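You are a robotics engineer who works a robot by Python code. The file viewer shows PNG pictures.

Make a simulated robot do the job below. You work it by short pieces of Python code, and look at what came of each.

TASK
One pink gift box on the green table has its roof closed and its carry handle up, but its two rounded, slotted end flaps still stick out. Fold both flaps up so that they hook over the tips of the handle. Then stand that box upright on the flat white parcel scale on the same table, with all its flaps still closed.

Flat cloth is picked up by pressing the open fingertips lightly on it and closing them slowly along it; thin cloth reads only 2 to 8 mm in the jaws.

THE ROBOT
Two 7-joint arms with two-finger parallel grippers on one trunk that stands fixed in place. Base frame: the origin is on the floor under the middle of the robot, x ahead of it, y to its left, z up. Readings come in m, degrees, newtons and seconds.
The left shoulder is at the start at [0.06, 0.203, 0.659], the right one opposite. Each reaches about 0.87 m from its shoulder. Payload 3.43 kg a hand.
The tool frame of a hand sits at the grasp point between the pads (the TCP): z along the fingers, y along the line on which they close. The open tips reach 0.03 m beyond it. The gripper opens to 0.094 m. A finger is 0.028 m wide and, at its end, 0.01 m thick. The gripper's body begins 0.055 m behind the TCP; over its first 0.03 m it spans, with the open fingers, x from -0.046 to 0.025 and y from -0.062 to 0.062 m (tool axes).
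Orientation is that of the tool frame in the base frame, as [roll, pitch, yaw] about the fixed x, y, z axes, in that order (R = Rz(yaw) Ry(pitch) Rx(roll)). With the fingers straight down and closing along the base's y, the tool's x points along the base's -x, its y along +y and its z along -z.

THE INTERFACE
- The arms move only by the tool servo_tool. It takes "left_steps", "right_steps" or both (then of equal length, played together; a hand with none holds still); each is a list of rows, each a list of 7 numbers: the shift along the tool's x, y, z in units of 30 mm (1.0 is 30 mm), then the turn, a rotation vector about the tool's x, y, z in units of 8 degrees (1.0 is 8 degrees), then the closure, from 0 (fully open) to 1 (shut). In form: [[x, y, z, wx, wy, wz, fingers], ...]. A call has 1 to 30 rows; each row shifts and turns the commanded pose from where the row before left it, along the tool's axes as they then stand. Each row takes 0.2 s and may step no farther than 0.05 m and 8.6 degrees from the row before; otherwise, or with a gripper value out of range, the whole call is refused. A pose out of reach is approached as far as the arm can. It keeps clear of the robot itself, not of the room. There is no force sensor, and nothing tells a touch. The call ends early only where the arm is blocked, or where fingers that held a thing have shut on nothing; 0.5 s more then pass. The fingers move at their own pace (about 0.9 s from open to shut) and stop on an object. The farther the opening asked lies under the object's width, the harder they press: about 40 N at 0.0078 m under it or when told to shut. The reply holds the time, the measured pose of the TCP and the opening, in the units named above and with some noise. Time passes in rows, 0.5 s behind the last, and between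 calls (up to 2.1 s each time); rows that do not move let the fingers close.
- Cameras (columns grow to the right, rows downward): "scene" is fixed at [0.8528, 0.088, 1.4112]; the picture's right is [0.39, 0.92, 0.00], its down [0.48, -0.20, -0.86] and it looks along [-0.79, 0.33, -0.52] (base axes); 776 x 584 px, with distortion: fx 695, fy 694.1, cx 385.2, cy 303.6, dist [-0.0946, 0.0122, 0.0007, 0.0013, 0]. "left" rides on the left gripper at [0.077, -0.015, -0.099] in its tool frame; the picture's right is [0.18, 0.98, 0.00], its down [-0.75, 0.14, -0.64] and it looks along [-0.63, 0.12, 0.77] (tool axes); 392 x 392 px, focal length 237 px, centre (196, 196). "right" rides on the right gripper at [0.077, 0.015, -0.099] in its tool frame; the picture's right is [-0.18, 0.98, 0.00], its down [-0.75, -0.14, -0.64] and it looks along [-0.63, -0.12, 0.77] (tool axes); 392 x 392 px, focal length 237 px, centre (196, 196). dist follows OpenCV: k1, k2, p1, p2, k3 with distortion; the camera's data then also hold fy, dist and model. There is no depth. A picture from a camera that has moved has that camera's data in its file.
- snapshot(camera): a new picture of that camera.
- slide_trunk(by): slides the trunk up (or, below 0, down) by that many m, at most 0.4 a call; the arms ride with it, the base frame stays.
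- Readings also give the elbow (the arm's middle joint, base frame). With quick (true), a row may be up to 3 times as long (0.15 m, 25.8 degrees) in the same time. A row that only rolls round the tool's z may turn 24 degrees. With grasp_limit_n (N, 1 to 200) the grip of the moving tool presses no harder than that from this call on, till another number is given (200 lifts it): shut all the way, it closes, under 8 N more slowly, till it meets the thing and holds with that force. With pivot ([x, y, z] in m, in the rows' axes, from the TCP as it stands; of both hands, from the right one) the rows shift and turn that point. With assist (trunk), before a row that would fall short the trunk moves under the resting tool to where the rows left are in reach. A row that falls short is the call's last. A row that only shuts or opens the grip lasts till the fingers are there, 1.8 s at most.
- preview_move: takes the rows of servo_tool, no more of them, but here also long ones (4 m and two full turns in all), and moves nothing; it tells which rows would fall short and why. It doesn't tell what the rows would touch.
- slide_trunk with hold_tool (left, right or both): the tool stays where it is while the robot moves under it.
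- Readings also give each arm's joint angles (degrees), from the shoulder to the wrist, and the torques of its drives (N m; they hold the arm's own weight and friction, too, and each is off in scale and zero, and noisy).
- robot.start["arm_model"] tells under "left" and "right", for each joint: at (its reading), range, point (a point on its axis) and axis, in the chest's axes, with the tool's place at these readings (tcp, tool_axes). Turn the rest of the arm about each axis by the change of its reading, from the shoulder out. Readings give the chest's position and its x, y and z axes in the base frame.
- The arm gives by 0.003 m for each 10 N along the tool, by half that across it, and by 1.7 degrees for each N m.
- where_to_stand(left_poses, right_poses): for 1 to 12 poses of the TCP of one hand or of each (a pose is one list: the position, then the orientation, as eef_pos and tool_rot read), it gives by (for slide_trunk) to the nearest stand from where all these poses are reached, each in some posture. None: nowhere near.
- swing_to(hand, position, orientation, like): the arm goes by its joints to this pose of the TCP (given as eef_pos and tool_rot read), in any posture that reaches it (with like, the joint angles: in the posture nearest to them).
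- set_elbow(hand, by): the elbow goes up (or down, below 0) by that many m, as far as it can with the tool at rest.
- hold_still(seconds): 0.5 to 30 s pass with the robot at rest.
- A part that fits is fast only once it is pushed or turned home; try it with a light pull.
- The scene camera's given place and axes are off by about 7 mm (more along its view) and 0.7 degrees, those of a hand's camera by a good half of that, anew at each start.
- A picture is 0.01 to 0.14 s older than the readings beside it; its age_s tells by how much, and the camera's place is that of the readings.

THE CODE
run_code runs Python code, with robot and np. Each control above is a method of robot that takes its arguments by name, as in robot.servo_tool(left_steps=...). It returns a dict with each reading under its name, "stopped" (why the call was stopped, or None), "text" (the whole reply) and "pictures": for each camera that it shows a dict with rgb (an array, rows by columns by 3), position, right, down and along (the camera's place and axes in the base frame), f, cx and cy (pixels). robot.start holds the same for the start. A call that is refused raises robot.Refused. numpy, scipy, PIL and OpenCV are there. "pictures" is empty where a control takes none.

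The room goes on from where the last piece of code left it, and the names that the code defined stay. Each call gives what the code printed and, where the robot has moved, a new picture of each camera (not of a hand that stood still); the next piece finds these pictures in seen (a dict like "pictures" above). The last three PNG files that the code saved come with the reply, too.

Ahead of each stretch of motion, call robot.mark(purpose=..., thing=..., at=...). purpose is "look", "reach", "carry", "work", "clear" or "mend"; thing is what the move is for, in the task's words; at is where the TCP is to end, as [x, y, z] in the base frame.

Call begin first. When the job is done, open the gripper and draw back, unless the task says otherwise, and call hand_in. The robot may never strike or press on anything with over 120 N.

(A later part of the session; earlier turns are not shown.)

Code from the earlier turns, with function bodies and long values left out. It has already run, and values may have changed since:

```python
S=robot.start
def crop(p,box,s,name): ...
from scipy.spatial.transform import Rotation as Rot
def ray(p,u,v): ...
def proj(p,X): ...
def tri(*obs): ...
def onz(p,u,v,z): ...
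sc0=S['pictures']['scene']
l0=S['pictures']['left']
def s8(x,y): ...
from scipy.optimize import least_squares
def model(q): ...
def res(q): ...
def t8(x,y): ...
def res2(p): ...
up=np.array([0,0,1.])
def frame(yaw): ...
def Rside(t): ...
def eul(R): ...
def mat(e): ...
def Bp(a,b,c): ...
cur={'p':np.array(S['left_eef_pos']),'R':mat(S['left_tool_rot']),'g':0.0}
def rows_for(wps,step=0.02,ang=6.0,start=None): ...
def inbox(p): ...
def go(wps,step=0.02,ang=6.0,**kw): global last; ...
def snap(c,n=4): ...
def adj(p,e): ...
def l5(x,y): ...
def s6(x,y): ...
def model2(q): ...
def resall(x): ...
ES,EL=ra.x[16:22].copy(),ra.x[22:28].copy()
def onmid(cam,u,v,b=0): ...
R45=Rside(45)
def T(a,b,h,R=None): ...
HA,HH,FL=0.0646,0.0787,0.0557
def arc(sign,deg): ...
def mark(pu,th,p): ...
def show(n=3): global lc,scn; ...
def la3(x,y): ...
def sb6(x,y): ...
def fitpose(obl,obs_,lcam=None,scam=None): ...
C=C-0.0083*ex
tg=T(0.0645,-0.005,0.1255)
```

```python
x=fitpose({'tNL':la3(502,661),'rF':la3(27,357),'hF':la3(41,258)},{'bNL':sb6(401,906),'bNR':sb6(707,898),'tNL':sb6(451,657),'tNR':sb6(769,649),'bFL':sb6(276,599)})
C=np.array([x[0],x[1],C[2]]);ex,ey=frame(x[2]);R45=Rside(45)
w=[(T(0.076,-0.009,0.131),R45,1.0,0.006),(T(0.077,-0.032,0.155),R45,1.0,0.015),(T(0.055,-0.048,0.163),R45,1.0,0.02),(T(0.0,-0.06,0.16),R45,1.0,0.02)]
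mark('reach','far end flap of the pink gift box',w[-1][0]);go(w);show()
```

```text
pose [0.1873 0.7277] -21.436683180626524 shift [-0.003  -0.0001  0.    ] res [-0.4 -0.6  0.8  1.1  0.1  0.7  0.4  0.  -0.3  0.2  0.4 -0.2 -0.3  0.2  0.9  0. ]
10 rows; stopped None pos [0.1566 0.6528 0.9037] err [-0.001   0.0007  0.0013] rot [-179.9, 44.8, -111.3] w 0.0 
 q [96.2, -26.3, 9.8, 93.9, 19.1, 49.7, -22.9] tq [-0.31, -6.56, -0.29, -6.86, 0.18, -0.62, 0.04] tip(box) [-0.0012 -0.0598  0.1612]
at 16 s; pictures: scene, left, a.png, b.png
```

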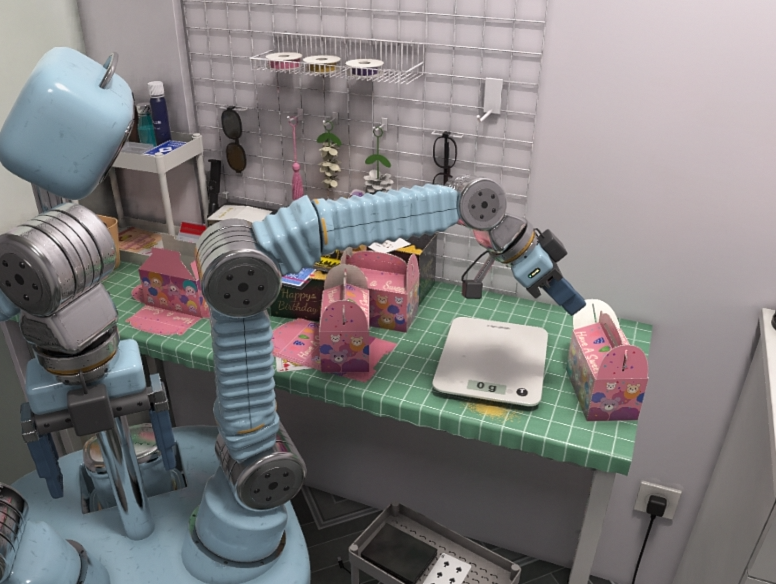

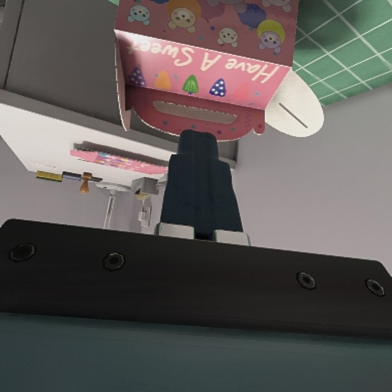

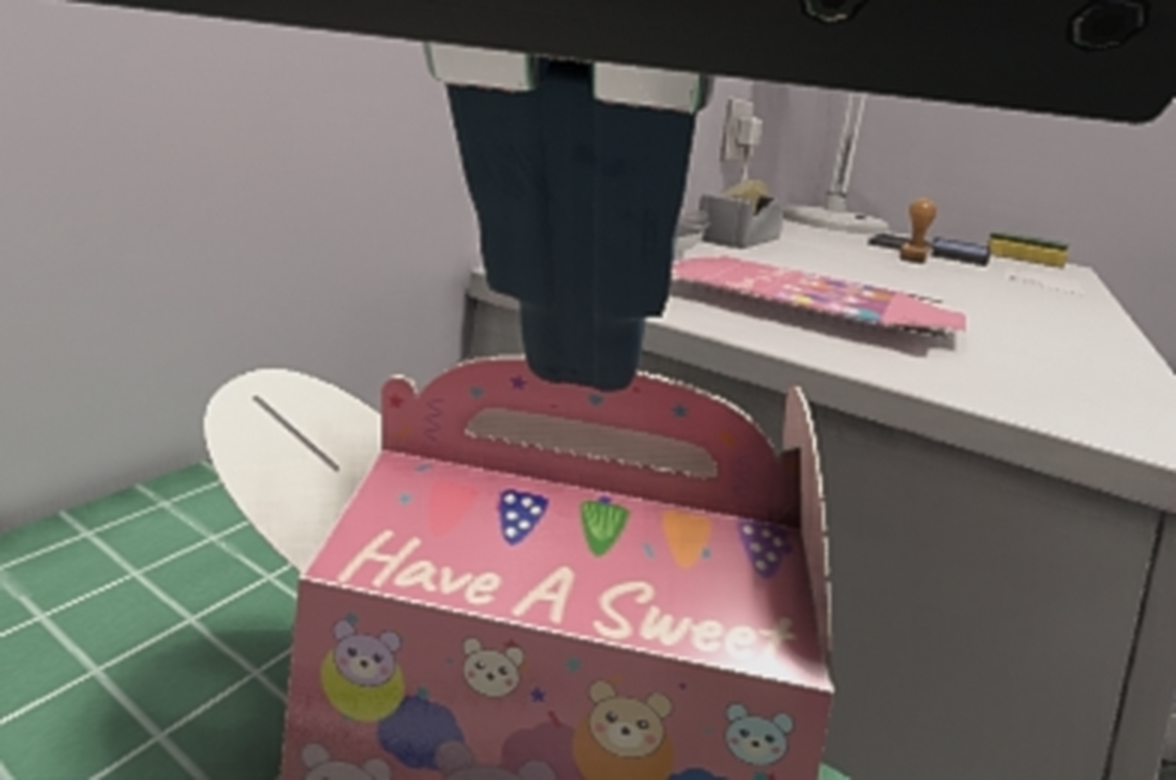

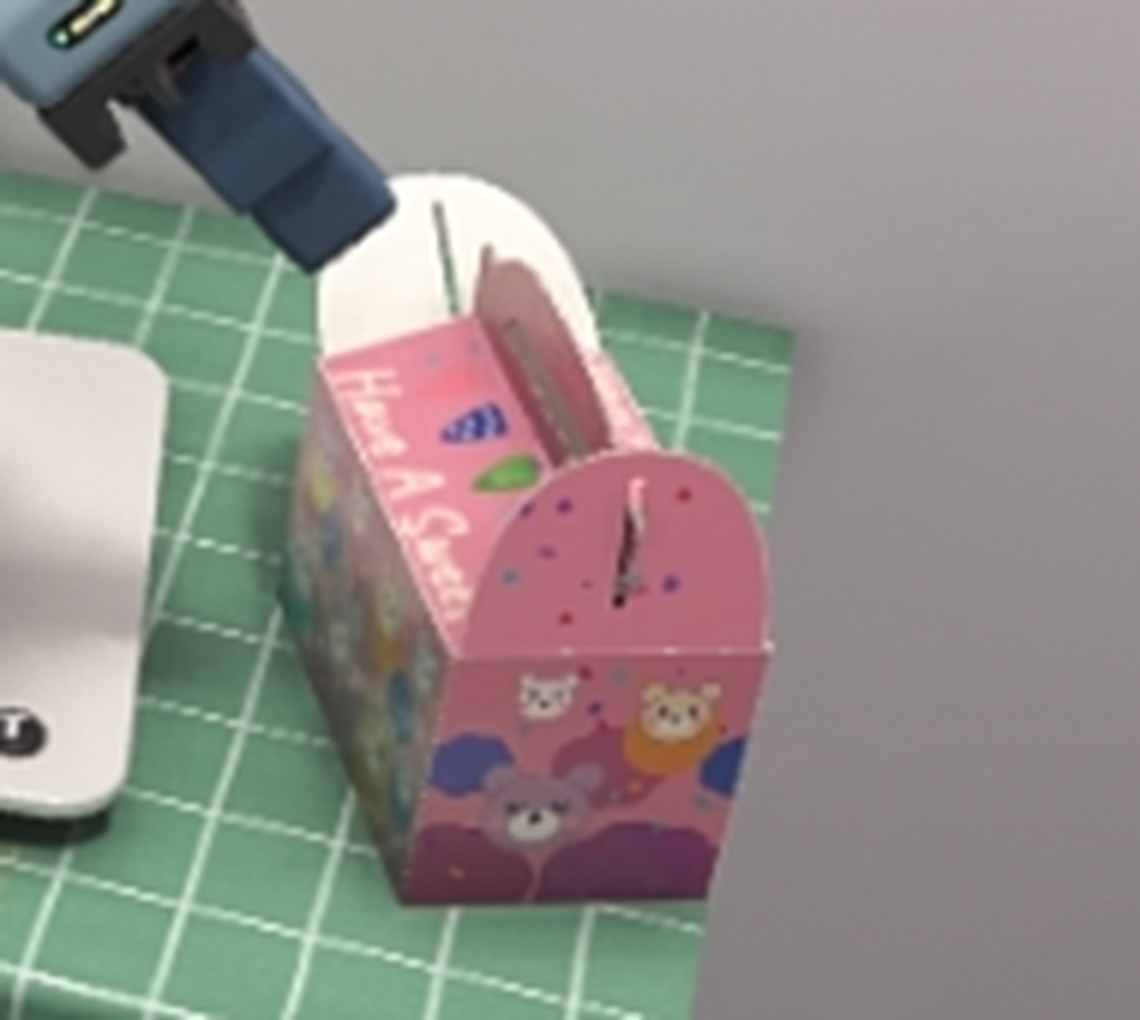

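```python
x=fitpose({'tNL':la3(832,690),'tFL':la3(301,578),'rF':la3(383,450),'hF':la3(398,376)},{'bNL':sb6(401,906),'bNR':sb6(707,898),'tNL':sb6(451,657),'tNR':sb6(769,649),'bFL':sb6(276,599),'tFL':sb6(321,361),'rF':sb6(473,315)})
print(onmid(adj(lc,EL),*la3(254,397)),onmid(adj(lc,EL),*la3(339,470)))
C=np.array([x[0],x[1],C[2]]);ex,ey=frame(x[2]);R45=Rside(45)
def arc(sign,deg):
    t=np.radians(deg);off=0.008+0.004*max(deg,0)/58
    return T(sign*(HA+FL*np.sin(t)+0.0105),-0.005,HH+FL*np.cos(t)-off)
pre=T(-0.131,-0.008,0.084)
wa=[(T(-0.06,-0.066,0.143),R45,1.0,0.022),(T(-0.112,-0.062,0.112),R45,1.0,0.022),(T(-0.134,-0.04,0.092),R45,1.0,0.018),(T(-0.136,-0.02,0.083),R45,1.0,0.012),(pre,R45,1.0,0.008)]
wb=[(T(-0.1265,-0.005,0.090),R45,1.0,0.005)]+[(arc(-1,d),R45,1.0,0.006) for d in range(58,5,-4)]
print(robot.preview_move(left_steps=rows_for(wa))['text'])
mark('reach','far end flap of the pink gift box',pre);go(wa)
sa=snap('scene',2)
mark('work','far end flap of the pink gift box',wb[-1][0]);go(wb)
show();crop(sa,(520,270,710,440),6,'c.png')
```

```text
pose [0.1862 0.7278] -21.135924042060815 shift [-0.001  -0.0002  0.    ] res [-1.2  0.1 -0.3  0.1  0.1  0.4 -0.5  0.3  0.3 -0.3 -0.4 -0.3  0.3 -0.5 -0.5 -0.4  0.4 -0.3 -0.5 -0.2 -0.  -0.6]
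[-0.1055 -0.      0.1027] [-0.0763 -0.      0.0849]
every row is in reach
13 rows; stopped None pos [0.0549 0.7473 0.8268] err [ 0.0014 -0.0005  0.0004] rot [179.9, 45.1, -111.3] w 0.0 
 q [85.1, -10.6, -13.4, 90.2, 31.5, 43.5, -45.7] tq [0.08, -11.61, 0.04, -6.36, 0.45, -0.61, 0.01] tip(box) [-0.1295 -0.008   0.0844]
17 rows; stopped None pos [0.1008 0.7332 0.8674] err [-0.0005  0.0006 -0.0007] rot [179.9, 45.1, -111.3] w 0.0 
 q [85.5, -13.7, -5.2, 86.8, 20.9, 45.9, -31.6] tq [-0.01, -11.32, 0.45, -6.95, 0.28, -0.59, 0.04] tip(box) [-0.0816 -0.0046  0.125 ]
at 23 s; pictures: scene, left, a.png, b.png, c.png
```

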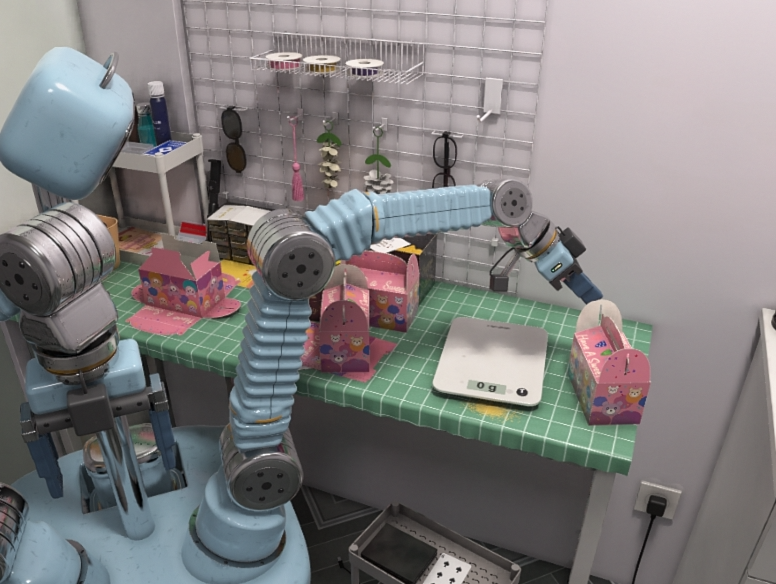

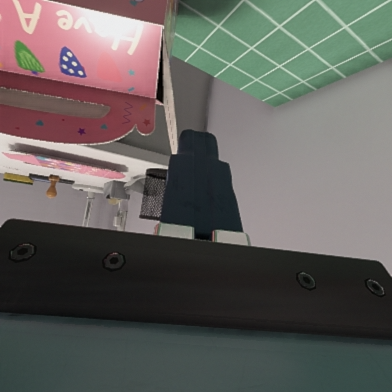

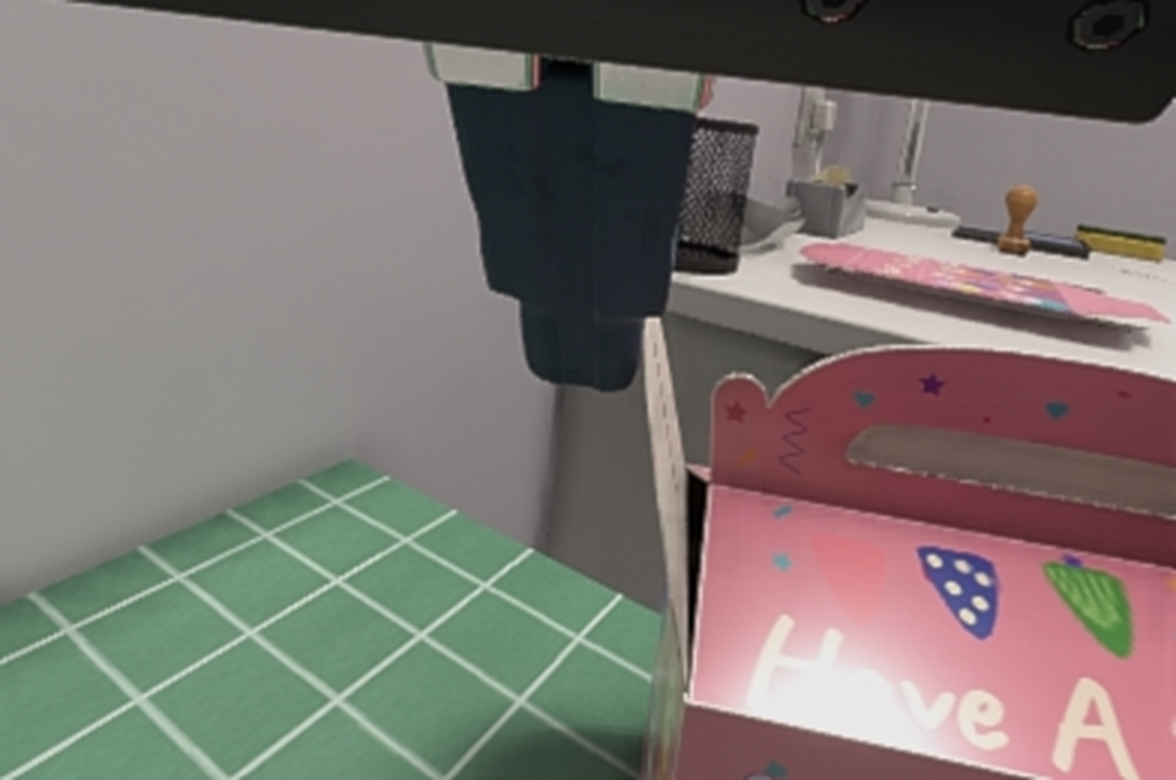

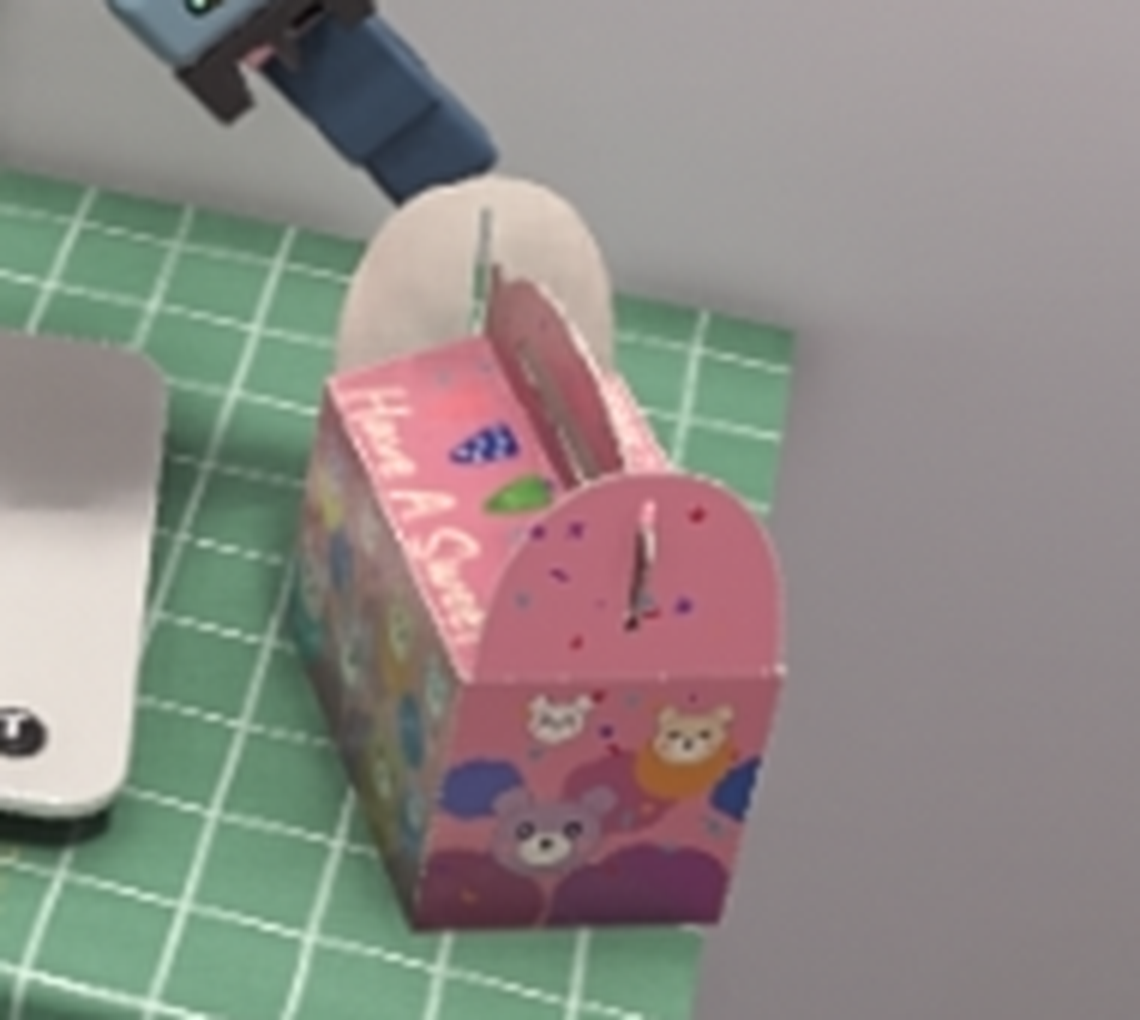

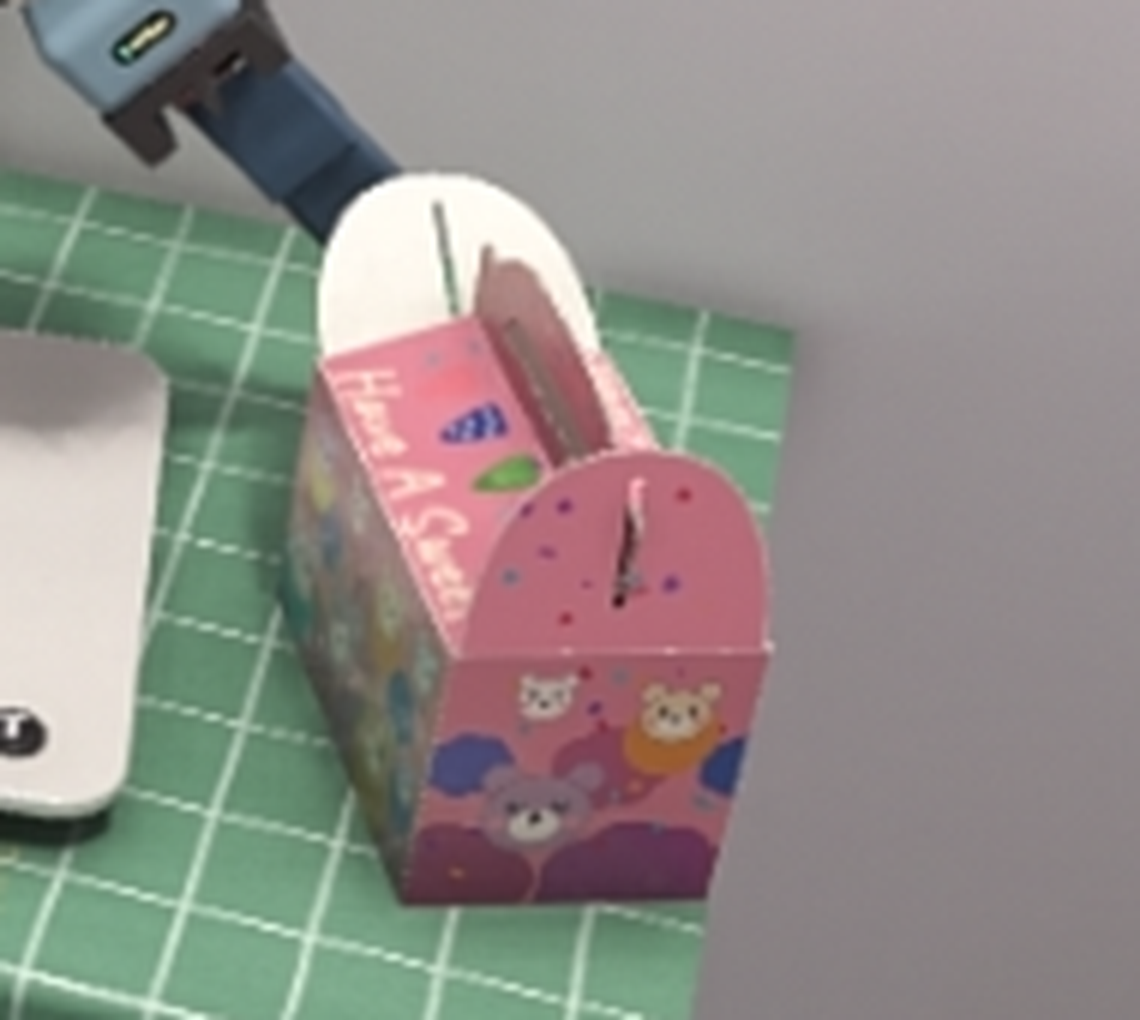

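```python
x=fitpose({'tFL':la3(686,700),'rF':la3(709,484),'hF':la3(740,373)},{'bNL':sb6(414,930),'bNR':sb6(720,922),'tNL':sb6(464,680),'tNR':sb6(783,671),'bFL':sb6(286,617),'tFL':sb6(331,382),'rF':sb6(483,335)})
C=np.array([x[0],x[1],C[2]]);ex,ey=frame(x[2]);R45=Rside(45)
tg=T(-0.066,-0.005,0.1255)
mark('work','far end flap of the pink gift box',tg);go([(T(-0.079,-0.005,0.1265),R45,1.0,0.003),(tg,R45,1.0,0.0025)]);show()
crop(lc,(110,0,230,160),7,'c.png')
```

```text
pose [0.1945 0.7255] -21.2613423756883 shift [0.0086 0.0008 0.    ] res [-0.9 -0.4 -0.2  0.5 -0.6 -0.1  0.  -0.6 -0.3 -0.6  0.2 -0.8 -0.3 -0.4  0.6 -0.2 -0.2 -0.8  0.4 -1. ]
10 rows; stopped None pos [0.1233 0.7242 0.8712] err [-0.0002 -0.0008  0.0033] rot [179.9, 45.1, -111.4] w 0.0 
 q [89.0, -15.0, 1.1, 88.2, 18.8, 44.9, -27.7] tq [-0.16, -10.26, 0.12, -6.79, 0.2, -0.77, 0.06] tip(box) [-0.0659 -0.0058  0.1288]
at 26 s; pictures: scene, left, a.png, b.png, c.png
```

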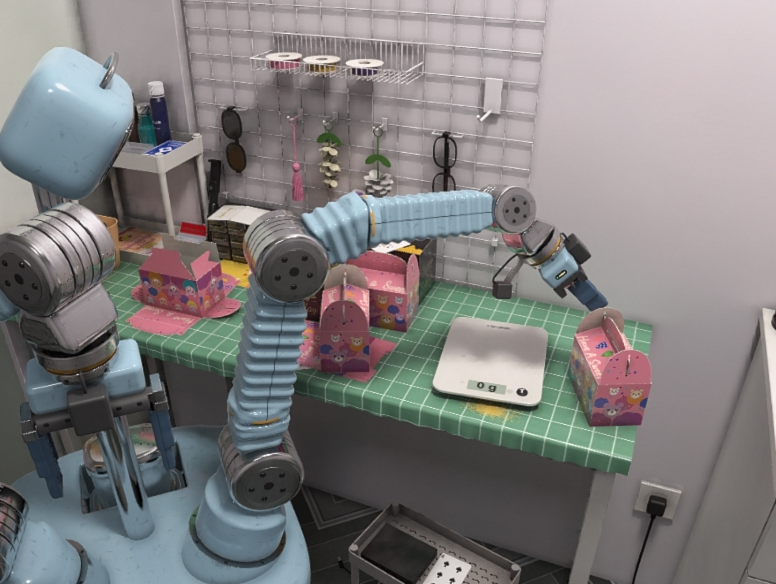

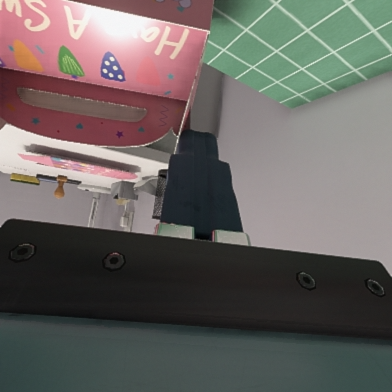

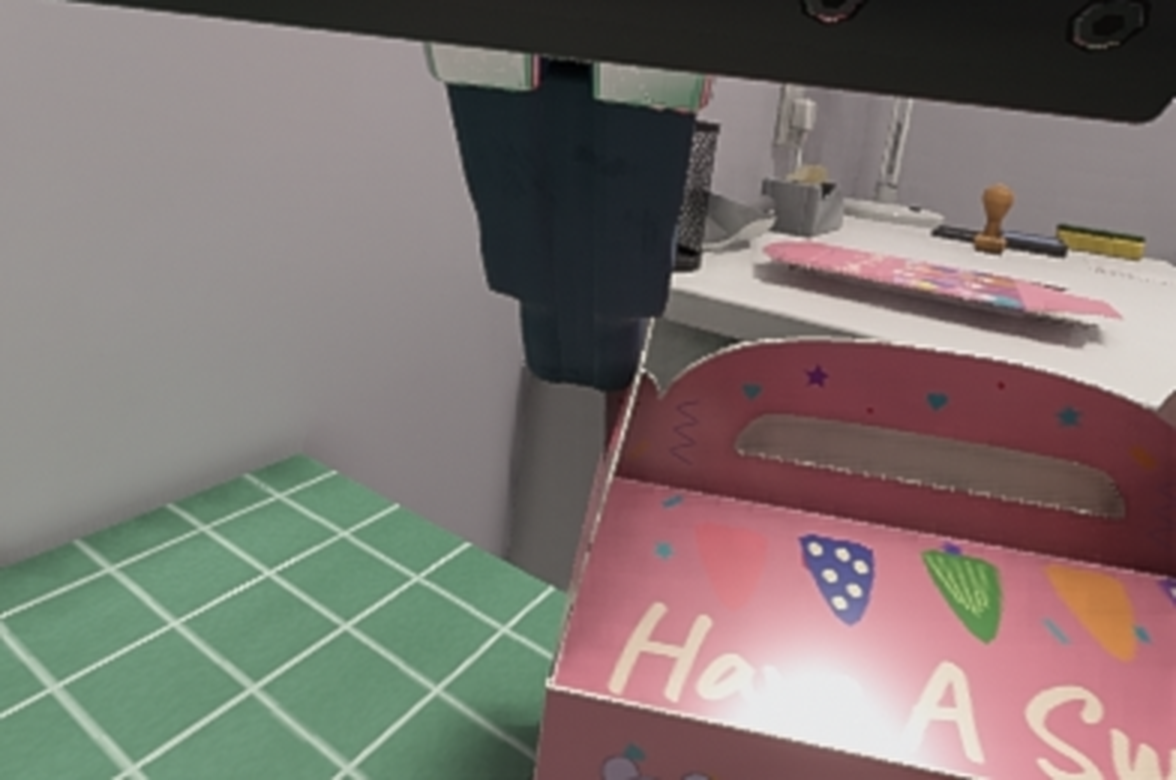

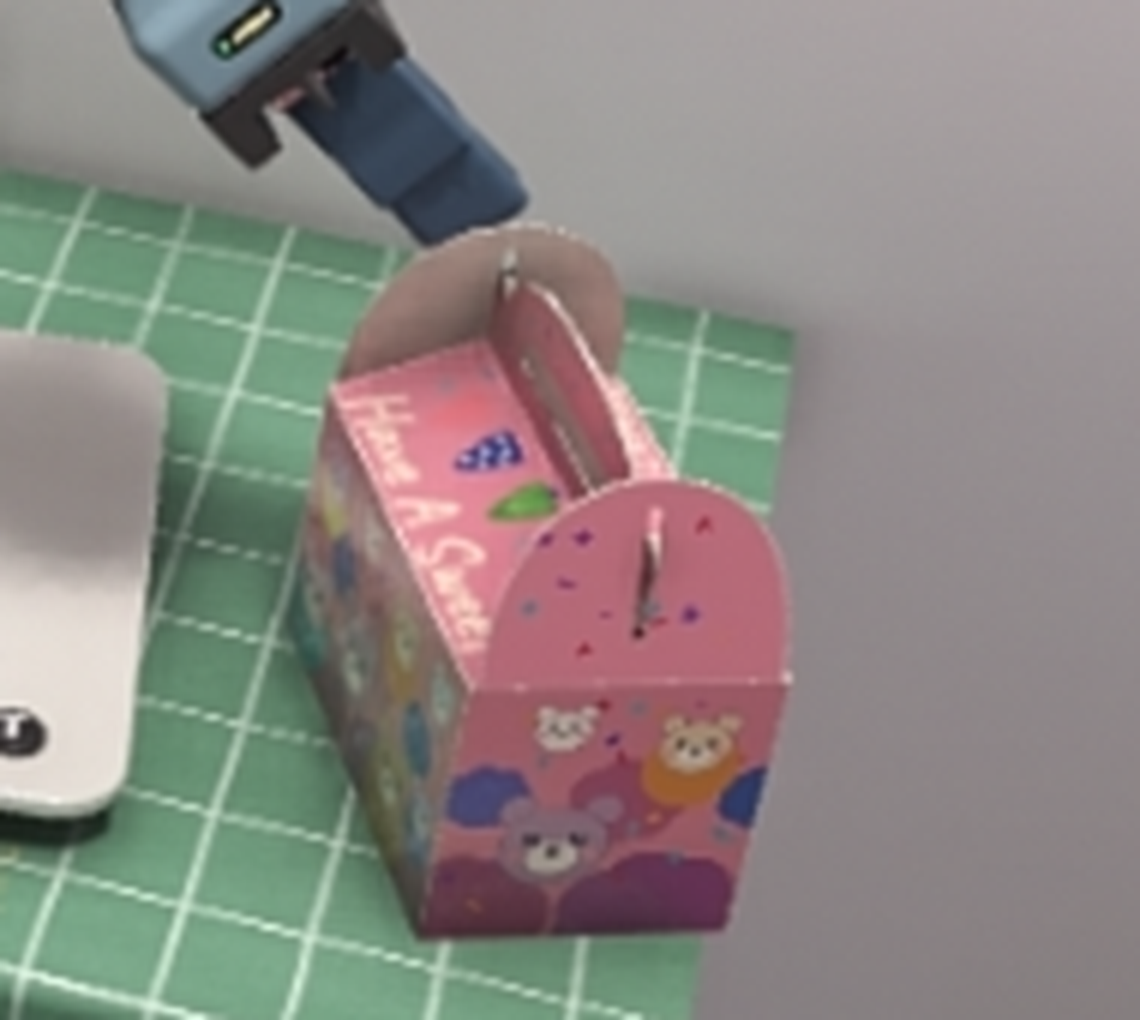

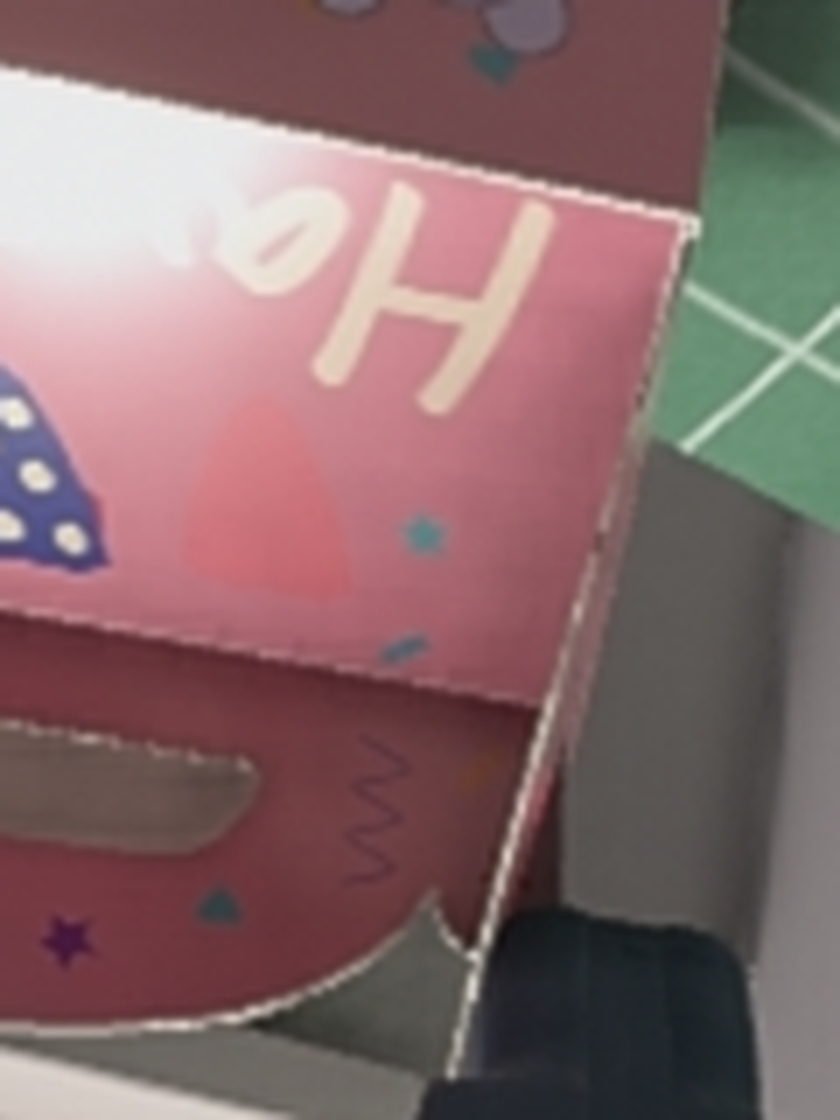

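```python
x=fitpose({'tFL':la3(550,684)},{'bNL':sb6(419,939),'bNR':sb6(726,931),'tNL':sb6(471,688),'tNR':sb6(791,680),'bFL':sb6(289,622),'tFL':sb6(334,388)})
C=np.array([x[0],x[1],C[2]]);ex,ey=frame(x[2]);R45=Rside(45)
print(last['trunk travel left (down, up)'],last['chest position'])
a=adj(sc0,ES)
cs=np.array([onz(a,260+u/4,200+v/4,0.7395) for u,v in [(775,462),(1157,512),(1122,828),(680,755)]]);print(cs,cs.mean(0))
d=(cs[2]+cs[3]-cs[0]-cs[1])/2;ys=np.arctan2(d[1],d[0]);print(np.degrees(ys),np.linalg.norm(d))
SC=cs.mean(0)-0.012*d/np.linalg.norm(d)
def Rg(t,s=1,yaw=None):
    e1,e2=(ex,ey) if yaw is None else frame(yaw)
    t=np.radians(t);z=-np.sin(t)*e1-np.cos(t)*up;y=s*e2;return np.stack([np.cross(y,z),y,z],1)
for t in (0,20,30,40,50,-30,-45):
  for s in (1,):
    R=Rg(t,s);g=T(-0.013*np.sin(np.radians(t)),0,0.101+0.014*abs(np.sin(np.radians(t))),R)
    R2=Rg(t,s,ys);pl=SC+R2@R.T@(g-C)
    ps=[list(g)+list(eul(R)),list(g+0.04*up)+list(eul(R)),list(pl+0.02*up)+list(eul(R2)),list(pl)+list(eul(R2))]
    print(t,s,robot.where_to_stand(left_poses=ps)['text'])
    w=[(T(-0.078,-0.009,0.133),R45,1.0,0.05),(T(-0.075,-0.035,0.165),R45,1.0,0.05),(g-0.06*R[:,2],R,0.5,0.05),(g,R,0.5,0.05),(g+0.04*up,R,1,0.05),(pl+0.02*up,R2,1,0.05),(pl,R2,1,0.05)]
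    print('   ',robot.preview_move(left_steps=rows_for(w,ang=8))['text'])
```

```text
pose [0.1984 0.7241] -21.052259690025124 shift [0.0042 0.0001 0.    ] res [-0.3 -0.2  0.2 -0.2 -0.2 -0.3  0.1 -0.3 -0.5 -0.2  0.6  0.5 -0.1 -0.3]
[-0.214, 0.036] [0.0005, 0.0015, 0.6581]
[[-0.0852  0.6054  0.7395]
 [ 0.0168  0.7421  0.7395]
 [ 0.1953  0.6069  0.7395]
 [ 0.0911  0.4733  0.7395]] [0.0545 0.6069 0.7395]
-36.97934856283759 0.22208418575308325
0 1 by: None
    left hand would fall short: row 12, 13, 14, 15 (row 12: joint 6 at its end (1 is at the shoulder); short by 0.006 m and 6.0 degrees; another posture of the arm reaches the last pose; with assist the robot looks for a place from which the rows are in reach)
20 1 by: None
    left hand would fall short: row 13, 14, 15, 16 (row 13: joint 6 at its end (1 is at the shoulder); short by 0.01 m and 8.0 degrees; another posture of the arm reaches the last pose; with assist the robot looks for a place from which the rows are in reach)
30 1 by: None
    left hand would fall short: row 13, 14, 15, 16 (row 13: joint 6 at its end (1 is at the shoulder); short by 0.01 m and 8.0 degrees; another posture of the arm reaches the last pose; with assist the robot looks for a place from which the rows are in reach)
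40 1 by: None
    left hand would fall short: row 14, 15, 16, 17 (row 14: joint 6 at its end (1 is at the shoulder); short by 0.006 m and 4.0 degrees; another posture of the arm reaches the last pose; with assist the robot looks for a place from which the rows are in reach)
50 1 by: None
    left hand would fall short: row 17 (row 17: joint 6 at its end (1 is at the shoulder); short by 0.009 m and 8.0 degrees; another posture of the arm reaches the last pose; with assist the robot looks for a place from which the rows are in reach)
-30 1 by: None
    left hand would fall short: row 12, 13, 14 (row 12: joint 6 at its end (1 is at the shoulder); short by 0.006 m and 7.0 degrees; no clear posture reaches the last pose from here; it does with the tool turned by [9.0, 12.0, 0.0] degrees about the base axes; with assist the robot looks for a place from which the rows are in reach)
-45 1 by: None
    left hand would fall short: row 12, 13, 14, 20, 21 (row 12: joint 6 at its end (1 is at the shoulder); short by 0.003 m and 3.0 degrees; no clear posture reaches the last pose from here; it does with the tool turned by [12.0, 4.0, 8.0] degrees about the base axes; with assist the robot looks for a place from which the rows are in reach)
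at 26 s; pictures: scene
```

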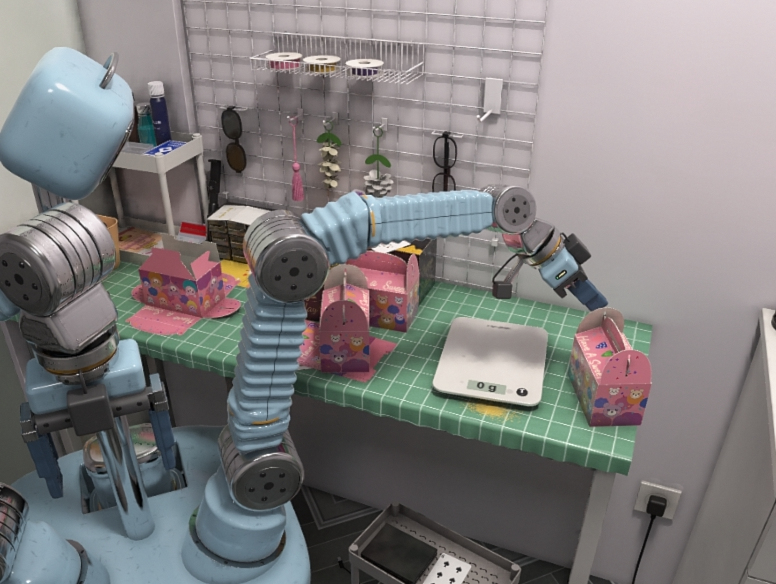

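```python
AM=S['arm_model']['left'];AT=np.array(AM['at']);PT=np.array(AM['point']);AX=np.array(AM['axis']);RG=np.array(AM['range'])
def fk(q,dz=0):
    R=np.eye(3);t=np.zeros(3);pts=[]
    for i in range(7):
        pts.append(R@PT[i]+t)
        Ri=Rot.from_rotvec(AX[i]/np.linalg.norm(AX[i])*np.radians(q[i]-AT[i])).as_matrix()
        t=t+R@(PT[i]-Ri@PT[i]);R=R@Ri
    ch=np.array(S['chest position'])+[0.0018,0.001,dz-0.0024]
    return R@np.array(AM['tcp'])+t+ch,R@np.array(AM['tool_axes']).T,np.array(pts)+ch
qn=np.array(last['left_joint angles']);p,R,_=fk(qn);print(p,cur['p'],eul(R))
def ik(p,R,q0,dz=0,w6=0.0003):
    def f(q):
        a,b,_=fk(q,dz);return np.r_[(a-p)*100,Rot.from_matrix(b@R.T).as_rotvec()*20,w6*q[5],0.00005*q[2]]
    r=least_squares(f,np.clip(q0,RG[:,0]+1,RG[:,1]-1),bounds=(RG[:,0]-[0,0,0,0,0,40,0],RG[:,1]+[0,0,0,0,0,40,0]),x_scale=30,max_nfev=150);return r.x,np.linalg.norm(r.fun[:6])
for dz in (0,0.036):
  for t in (30,40,50,60,70):
    R=Rg(t,1);g=T(-0.013*np.sin(np.radians(t)),0,0.101+0.014*abs(np.sin(np.radians(t))),R)
    R2=Rg(t,1,ys);pl=SC+R2@R.T@(g-C)
    out=[]
    for pp,RR in ((g,R),(g+0.04*up,R),(pl+0.02*up,R2)):
        q,e=ik(pp,RR,[90,10,10,40,-40,100,-90],dz);out.append((q.round(0),round(e,3)))
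    print(dz,t,*out)
```

```text
[0.1251 0.7243 0.8704] [0.1233 0.7242 0.8712] [ 179.9989   45.2118 -111.2444]
0 30 (array([ 41.,  24., -30.,  31., -27., 108., -96.]), np.float64(0.0)) (array([  55.,   29.,   20.,   13.,  -67.,  120., -100.]), np.float64(1.124)) (array([ 129.,  -25.,   29.,   83.,   -7.,   78., -131.]), np.float64(0.0))
0 40 (array([ 39.,  22., -22.,  39., -43., 106., -91.]), np.float64(0.001)) (array([  52.,   32.,   21.,   13.,  -79.,  120., -102.]), np.float64(0.38)) (array([ 124.,  -29.,   30.,   90.,  -17.,   71., -123.]), np.float64(0.0))
0 50 (array([ 36.,  22., -22.,  46., -54., 105., -87.]), np.float64(0.001)) (array([  32.,   29.,  -42.,   29.,  -41.,  108., -100.]), np.float64(0.001)) (array([ 128.,  -34.,   33.,   97.,  -22.,   62., -119.]), np.float64(0.0))
0 60 (array([ 26.,  24., -35.,  52., -57., 101., -84.]), np.float64(0.0)) (array([ 26.,  27., -39.,  41., -55., 105., -94.]), np.float64(0.001)) (array([ 127.,  -37.,   36.,  104.,  -34.,   56., -108.]), np.float64(0.0))
0 70 (array([ 26.,  24., -31.,  58., -68., 103., -79.]), np.float64(0.0)) (array([ 23.,  26., -39.,  50., -65., 103., -88.]), np.float64(0.001)) (array([124., -37.,  39., 110., -51.,  54., -91.]), np.float64(0.0))
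0.036 30 (array([ 44.,  19., -18.,  47., -34., 101., -88.]), np.float64(0.0)) (array([ 39.,  26., -38.,  29., -22., 109., -99.]), np.float64(0.0)) (array([ 129.,  -27.,   30.,   91.,   -7.,   72., -130.]), np.float64(0.0))
0.036 40 (array([ 31.,  21., -34.,  51., -38.,  98., -87.]), np.float64(0.001)) (array([ 39.,  23., -23.,  37., -43., 107., -92.]), np.float64(0.001)) (array([ 124.,  -30.,   31.,   97.,  -18.,   65., -120.]), np.float64(0.0))
0.036 50 (array([ 31.,  21., -29.,  55., -50.,  99., -81.]), np.float64(0.001)) (array([ 33.,  23., -27.,  45., -52., 104., -88.]), np.float64(0.001)) (array([ 129.,  -35.,   35.,  104.,  -23.,   57., -115.]), np.float64(0.0))
0.036 60 (array([ 26.,  23., -34.,  60., -57.,  98., -78.]), np.float64(0.001)) (array([ 30.,  23., -28.,  51., -61., 103., -84.]), np.float64(0.001)) (array([121., -34.,  37., 110., -43.,  55., -96.]), np.float64(0.0))
0.036 70 (array([ 28.,  24., -29.,  64., -68., 101., -73.]), np.float64(0.001)) (array([ 28.,  24., -28.,  58., -69., 104., -80.]), np.float64(0.001)) (array([127., -38.,  42., 116., -53.,  51., -85.]), np.float64(0.0))
at 26 s; pictures: none, as the robot has not moved
```

```python
def sl(Ra,Rb,f): return Ra@Rot.from_rotvec(f*Rot.from_matrix(Ra.T@Rb).as_rotvec()).as_matrix()
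for dz in (0,0.034):
  for t in (30,40,50):
    R=Rg(t,1);a0=-0.013*np.sin(np.radians(t));h0=0.102+0.014*abs(np.sin(np.radians(t)));g=T(a0,0,h0,R)
    R2=Rg(t,1,ys);pl=SC+R2@R.T@(g-C)
    Rp=sl(R45,R,0.85);dv=(pl-g)*[1,1,0]
    w=[(T(-0.082,-0.009,0.133),R45,1.0,0.05),(T(-0.08,-0.02,0.168),R45,1.0,0.05),(T(a0,0,0.155,Rp),Rp,0.5,0.05),(g,R,0.5,0.012),(g+0.02*up+0.03*dv,R,1,0.05),(g+0.04*up+0.15*dv,R,1,0.05),(pl+0.02*up,R2,1,0.05),(pl,R2,1,0.05)]
    w=[(p-dz*up,a,b,c) for p,a,b,c in w]
    rows=rows_for(w,ang=8)
    print(dz,t,len(rows),robot.preview_move(left_steps=rows)['text'],'|',robot.where_to_stand(left_poses=[list(g)+list(eul(R))])['text'])
```

```text
0 30 26 left hand would fall short: row 12, 13, 14 (row 12: joint 6 at its end (1 is at the shoulder); short by 0.005 m and 5.0 degrees; another posture of the arm reaches the last pose; with assist the robot looks for a place from which the rows are in reach) | by: None
0 40 26 left hand would fall short: row 13, 14, 15 (row 13: joint 6 at its end (1 is at the shoulder); short by 0.007 m and 7.0 degrees; another posture of the arm reaches the last pose; with assist the robot looks for a place from which the rows are in reach) | by: None
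0 50 27 left hand would fall short: row 14, 15, 16 (row 14: joint 6 at its end (1 is at the shoulder); short by 0.007 m and 7.0 degrees; another posture of the arm reaches the last pose; with assist the robot looks for a place from which the rows are in reach) | by: None
0.034 30 26 every row is in reach | by: None
0.034 40 26 every row is in reach | by: None
0.034 50 27 every row is in reach | by: None
at 26 s; pictures: scene
```

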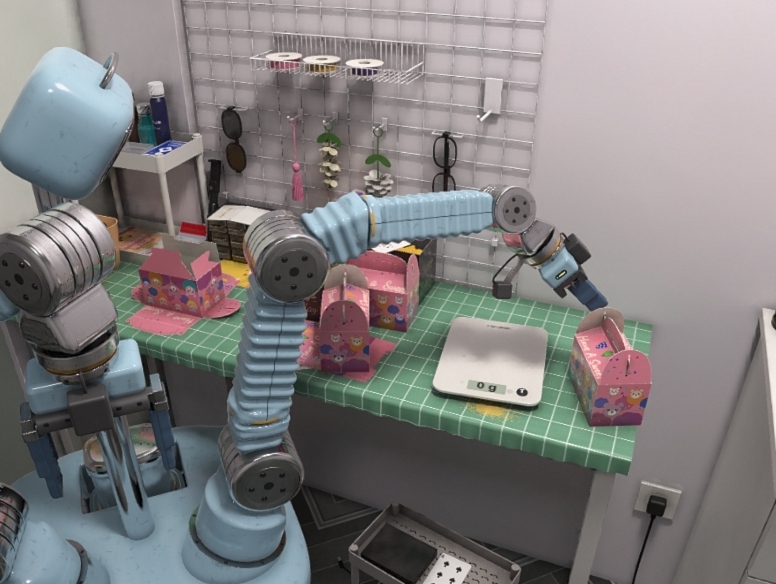

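```python
tt=35
RG_=Rg(tt,1);a0=-0.012*np.sin(np.radians(tt));h0=0.102+0.014*np.sin(np.radians(tt));g=T(a0,0,h0,RG_)
Rp=sl(R45,RG_,0.85);pre=T(a0,0,0.156,Rp)
w1=T(-0.082,-0.009,0.134)
mark('clear','far end flap of the pink gift box',w1+0.034*up);go([(w1,R45,1.0,0.007)])
o=robot.slide_trunk(by=0.034);print(o['text'])
cur.update(p=np.array(o['left_eef_pos']),R=mat(o['left_tool_rot']))
print(inbox(cur['p']+0.03*cur['R'][:,2]))
pv=robot.preview_move(left_steps=rows_for([(pre,Rp,0.5),(g,RG_,0.5,0.012)],ang=7.5))['text'];print(pv)
if 'every row' in pv and inbox(cur['p']+0.03*cur['R'][:,2])[2]>0.16:
    mark('reach','carry handle of the pink gift box',g);go([(pre,Rp,0.5)],ang=7.5)
show()
crop(lc,(0,0,392,280),3,'a.png')
```

```text
2 rows; stopped None pos [0.113  0.7257 0.8744] err [ 0.0019  0.0003 -0.002 ] rot [-179.5, 45.0, -110.4] w 0.0 
 q [88.7, -14.7, -1.1, 86.7, 20.1, 46.6, -29.0] tq [-0.6, -10.26, -0.34, -6.57, 0.39, -0.75, -0.03] tip(box) [-0.0803 -0.008   0.132 ]
t: 27.5
left_eef_pos: [0.1121, 0.7257, 0.9085]
left_tool_rot: [-179.4, 45.0, -110.4]
left_gripper_width: 0.0
left_joint angles: [89.3, -14.8, -0.6, 87.0, 20.5, 46.5, -29.3]
left_joint torques: [0.25, -10.98, 0.15, -6.93, 0.22, -0.62, 0.05]
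left_elbow: [0.0609, 0.272, 1.0319]
right_eef_pos: [0.3106, 0.0242, 0.9928]
right_tool_rot: [-179.9, -0.1, 180.0]
right_gripper_width: 0.0942
right_joint angles: [-73.0, 21.6, -25.8, 60.0, -4.6, 115.2, 46.2]
right_joint torques: [-2.2, -5.57, 0.37, -5.84, 0.06, 0.12, -0.07]
right_elbow: [0.1226, -0.1745, 1.032]
trunk travel left (down, up): [-0.248, 0.002]
chest position: [0.0007, 0.0023, 0.6914]
chest axes: [[1.0, 0.0, -0.0009], [0.0, 1.0, -0.0015], [0.0009, 0.0015, 1.0]]
[-0.0811 -0.0083  0.1661]
every row is in reach
14 rows; stopped None pos [0.2037 0.7218 0.9035] err [-0.0001  0.0011 -0.0007] rot [171.3, -25.0, 174.2] w 0.0468 
 q [58.9, 23.1, 12.7, 26.4, -49.0, 113.7, -78.6] tq [-2.45, -17.04, 0.44, -4.66, -0.49, 0.02, -0.01] tip(box) [-0.0075  0.0008  0.1554]
at 31 s; pictures: scene, right, left, b.png, a.png
```

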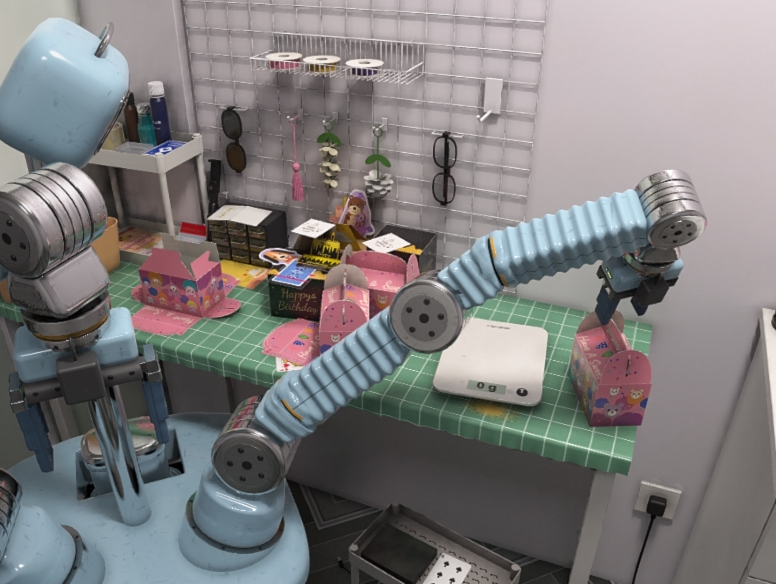

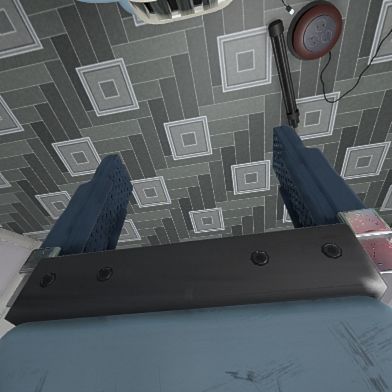

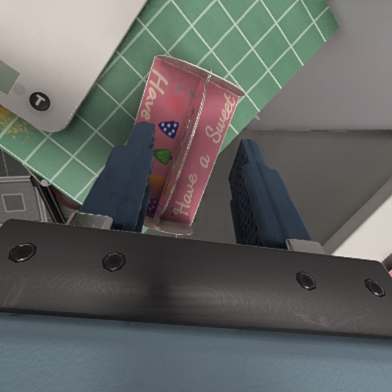

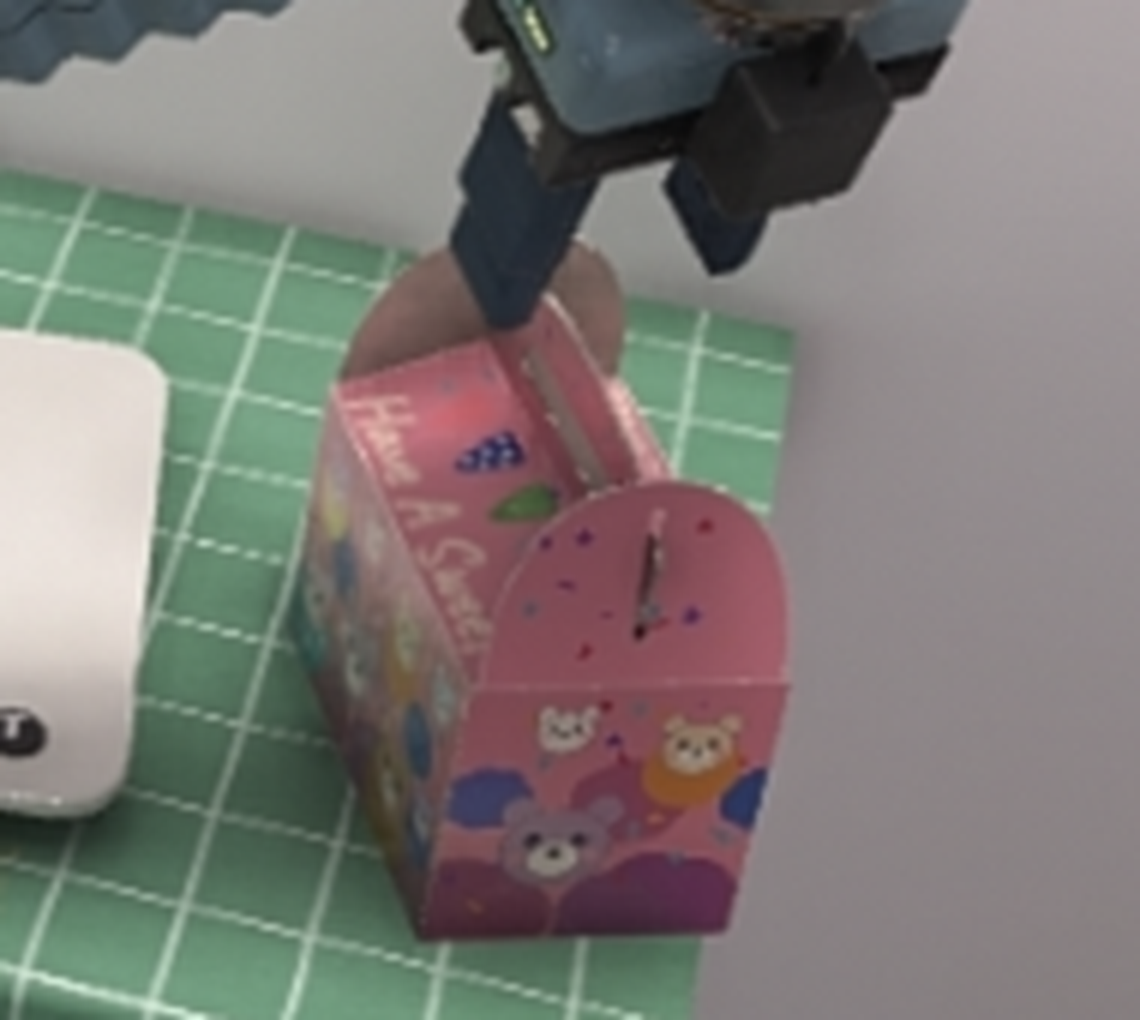

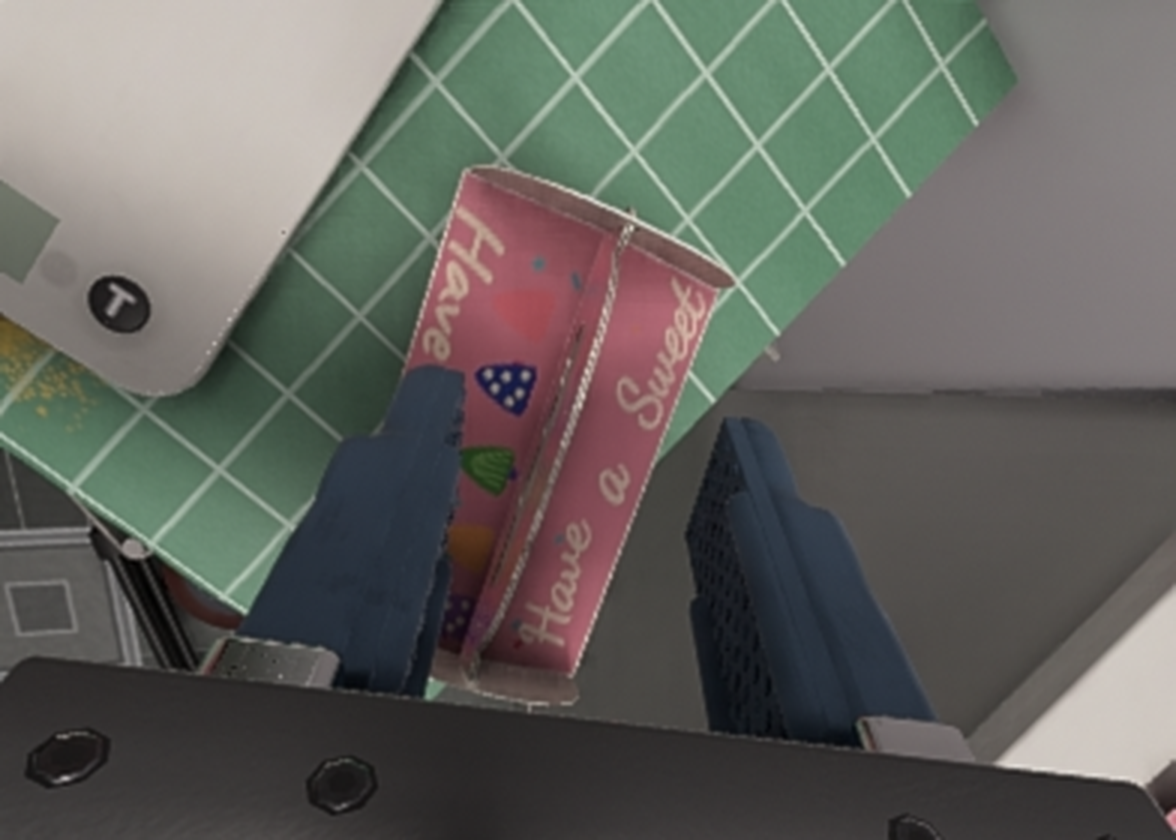

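```python
a=adj(lc,EL)
for uv,h in [((632,210),0.116),((602,335),0.129),((570,425),0.131),((520,560),0.128),((470,680),0.116),((464,177),0.0787)]: print(uv,inbox(onz(a,uv[0]/3,uv[1]/3,C[2]+h)))
print('T',tri((a,119/3,304/3),(adj(sc0,ES),522,391.75),(adj(l0,EL),258,152)))
```

```text
(632, 210) [-0.0644  0.0009  0.116 ]
(602, 335) [-0.0342  0.0016  0.129 ]
(570, 425) [-0.0132  0.0013  0.131 ]
(520, 560) [0.0207 0.0014 0.128 ]
(470, 680) [0.0582 0.002  0.116 ]
(464, 177) [-0.0645 -0.0381  0.0787]
T (array([0.153 , 0.6008, 0.7394]), [0.0011, 0.0002, 0.0012])
at 31 s; pictures: none, as the robot has not moved
```

```python
g=T(a0-0.001,0.001,h0,RG_)
mark('reach','carry handle of the pink gift box',g);go([(g,RG_,0.72,0.01)],ang=5)
show();crop(lc,(0,0,392,280),3,'a.png')
print(cur['R'].T@ey)
```

```text
5 rows; stopped None pos [0.2068 0.7206 0.8564] err [-0.0007 -0.0011  0.0006] rot [179.7, -34.9, 159.1] w 0.0259 
 q [59.3, 18.2, 12.0, 48.4, -52.0, 105.2, -81.4] tq [-2.05, -17.28, 1.35, -5.17, -0.51, 0.04, 0.03] tip(box) [-0.0081 -0.0002  0.1106]
[-0.0022  1.      0.0037]
at 32 s; pictures: scene, left, b.png, a.png
```

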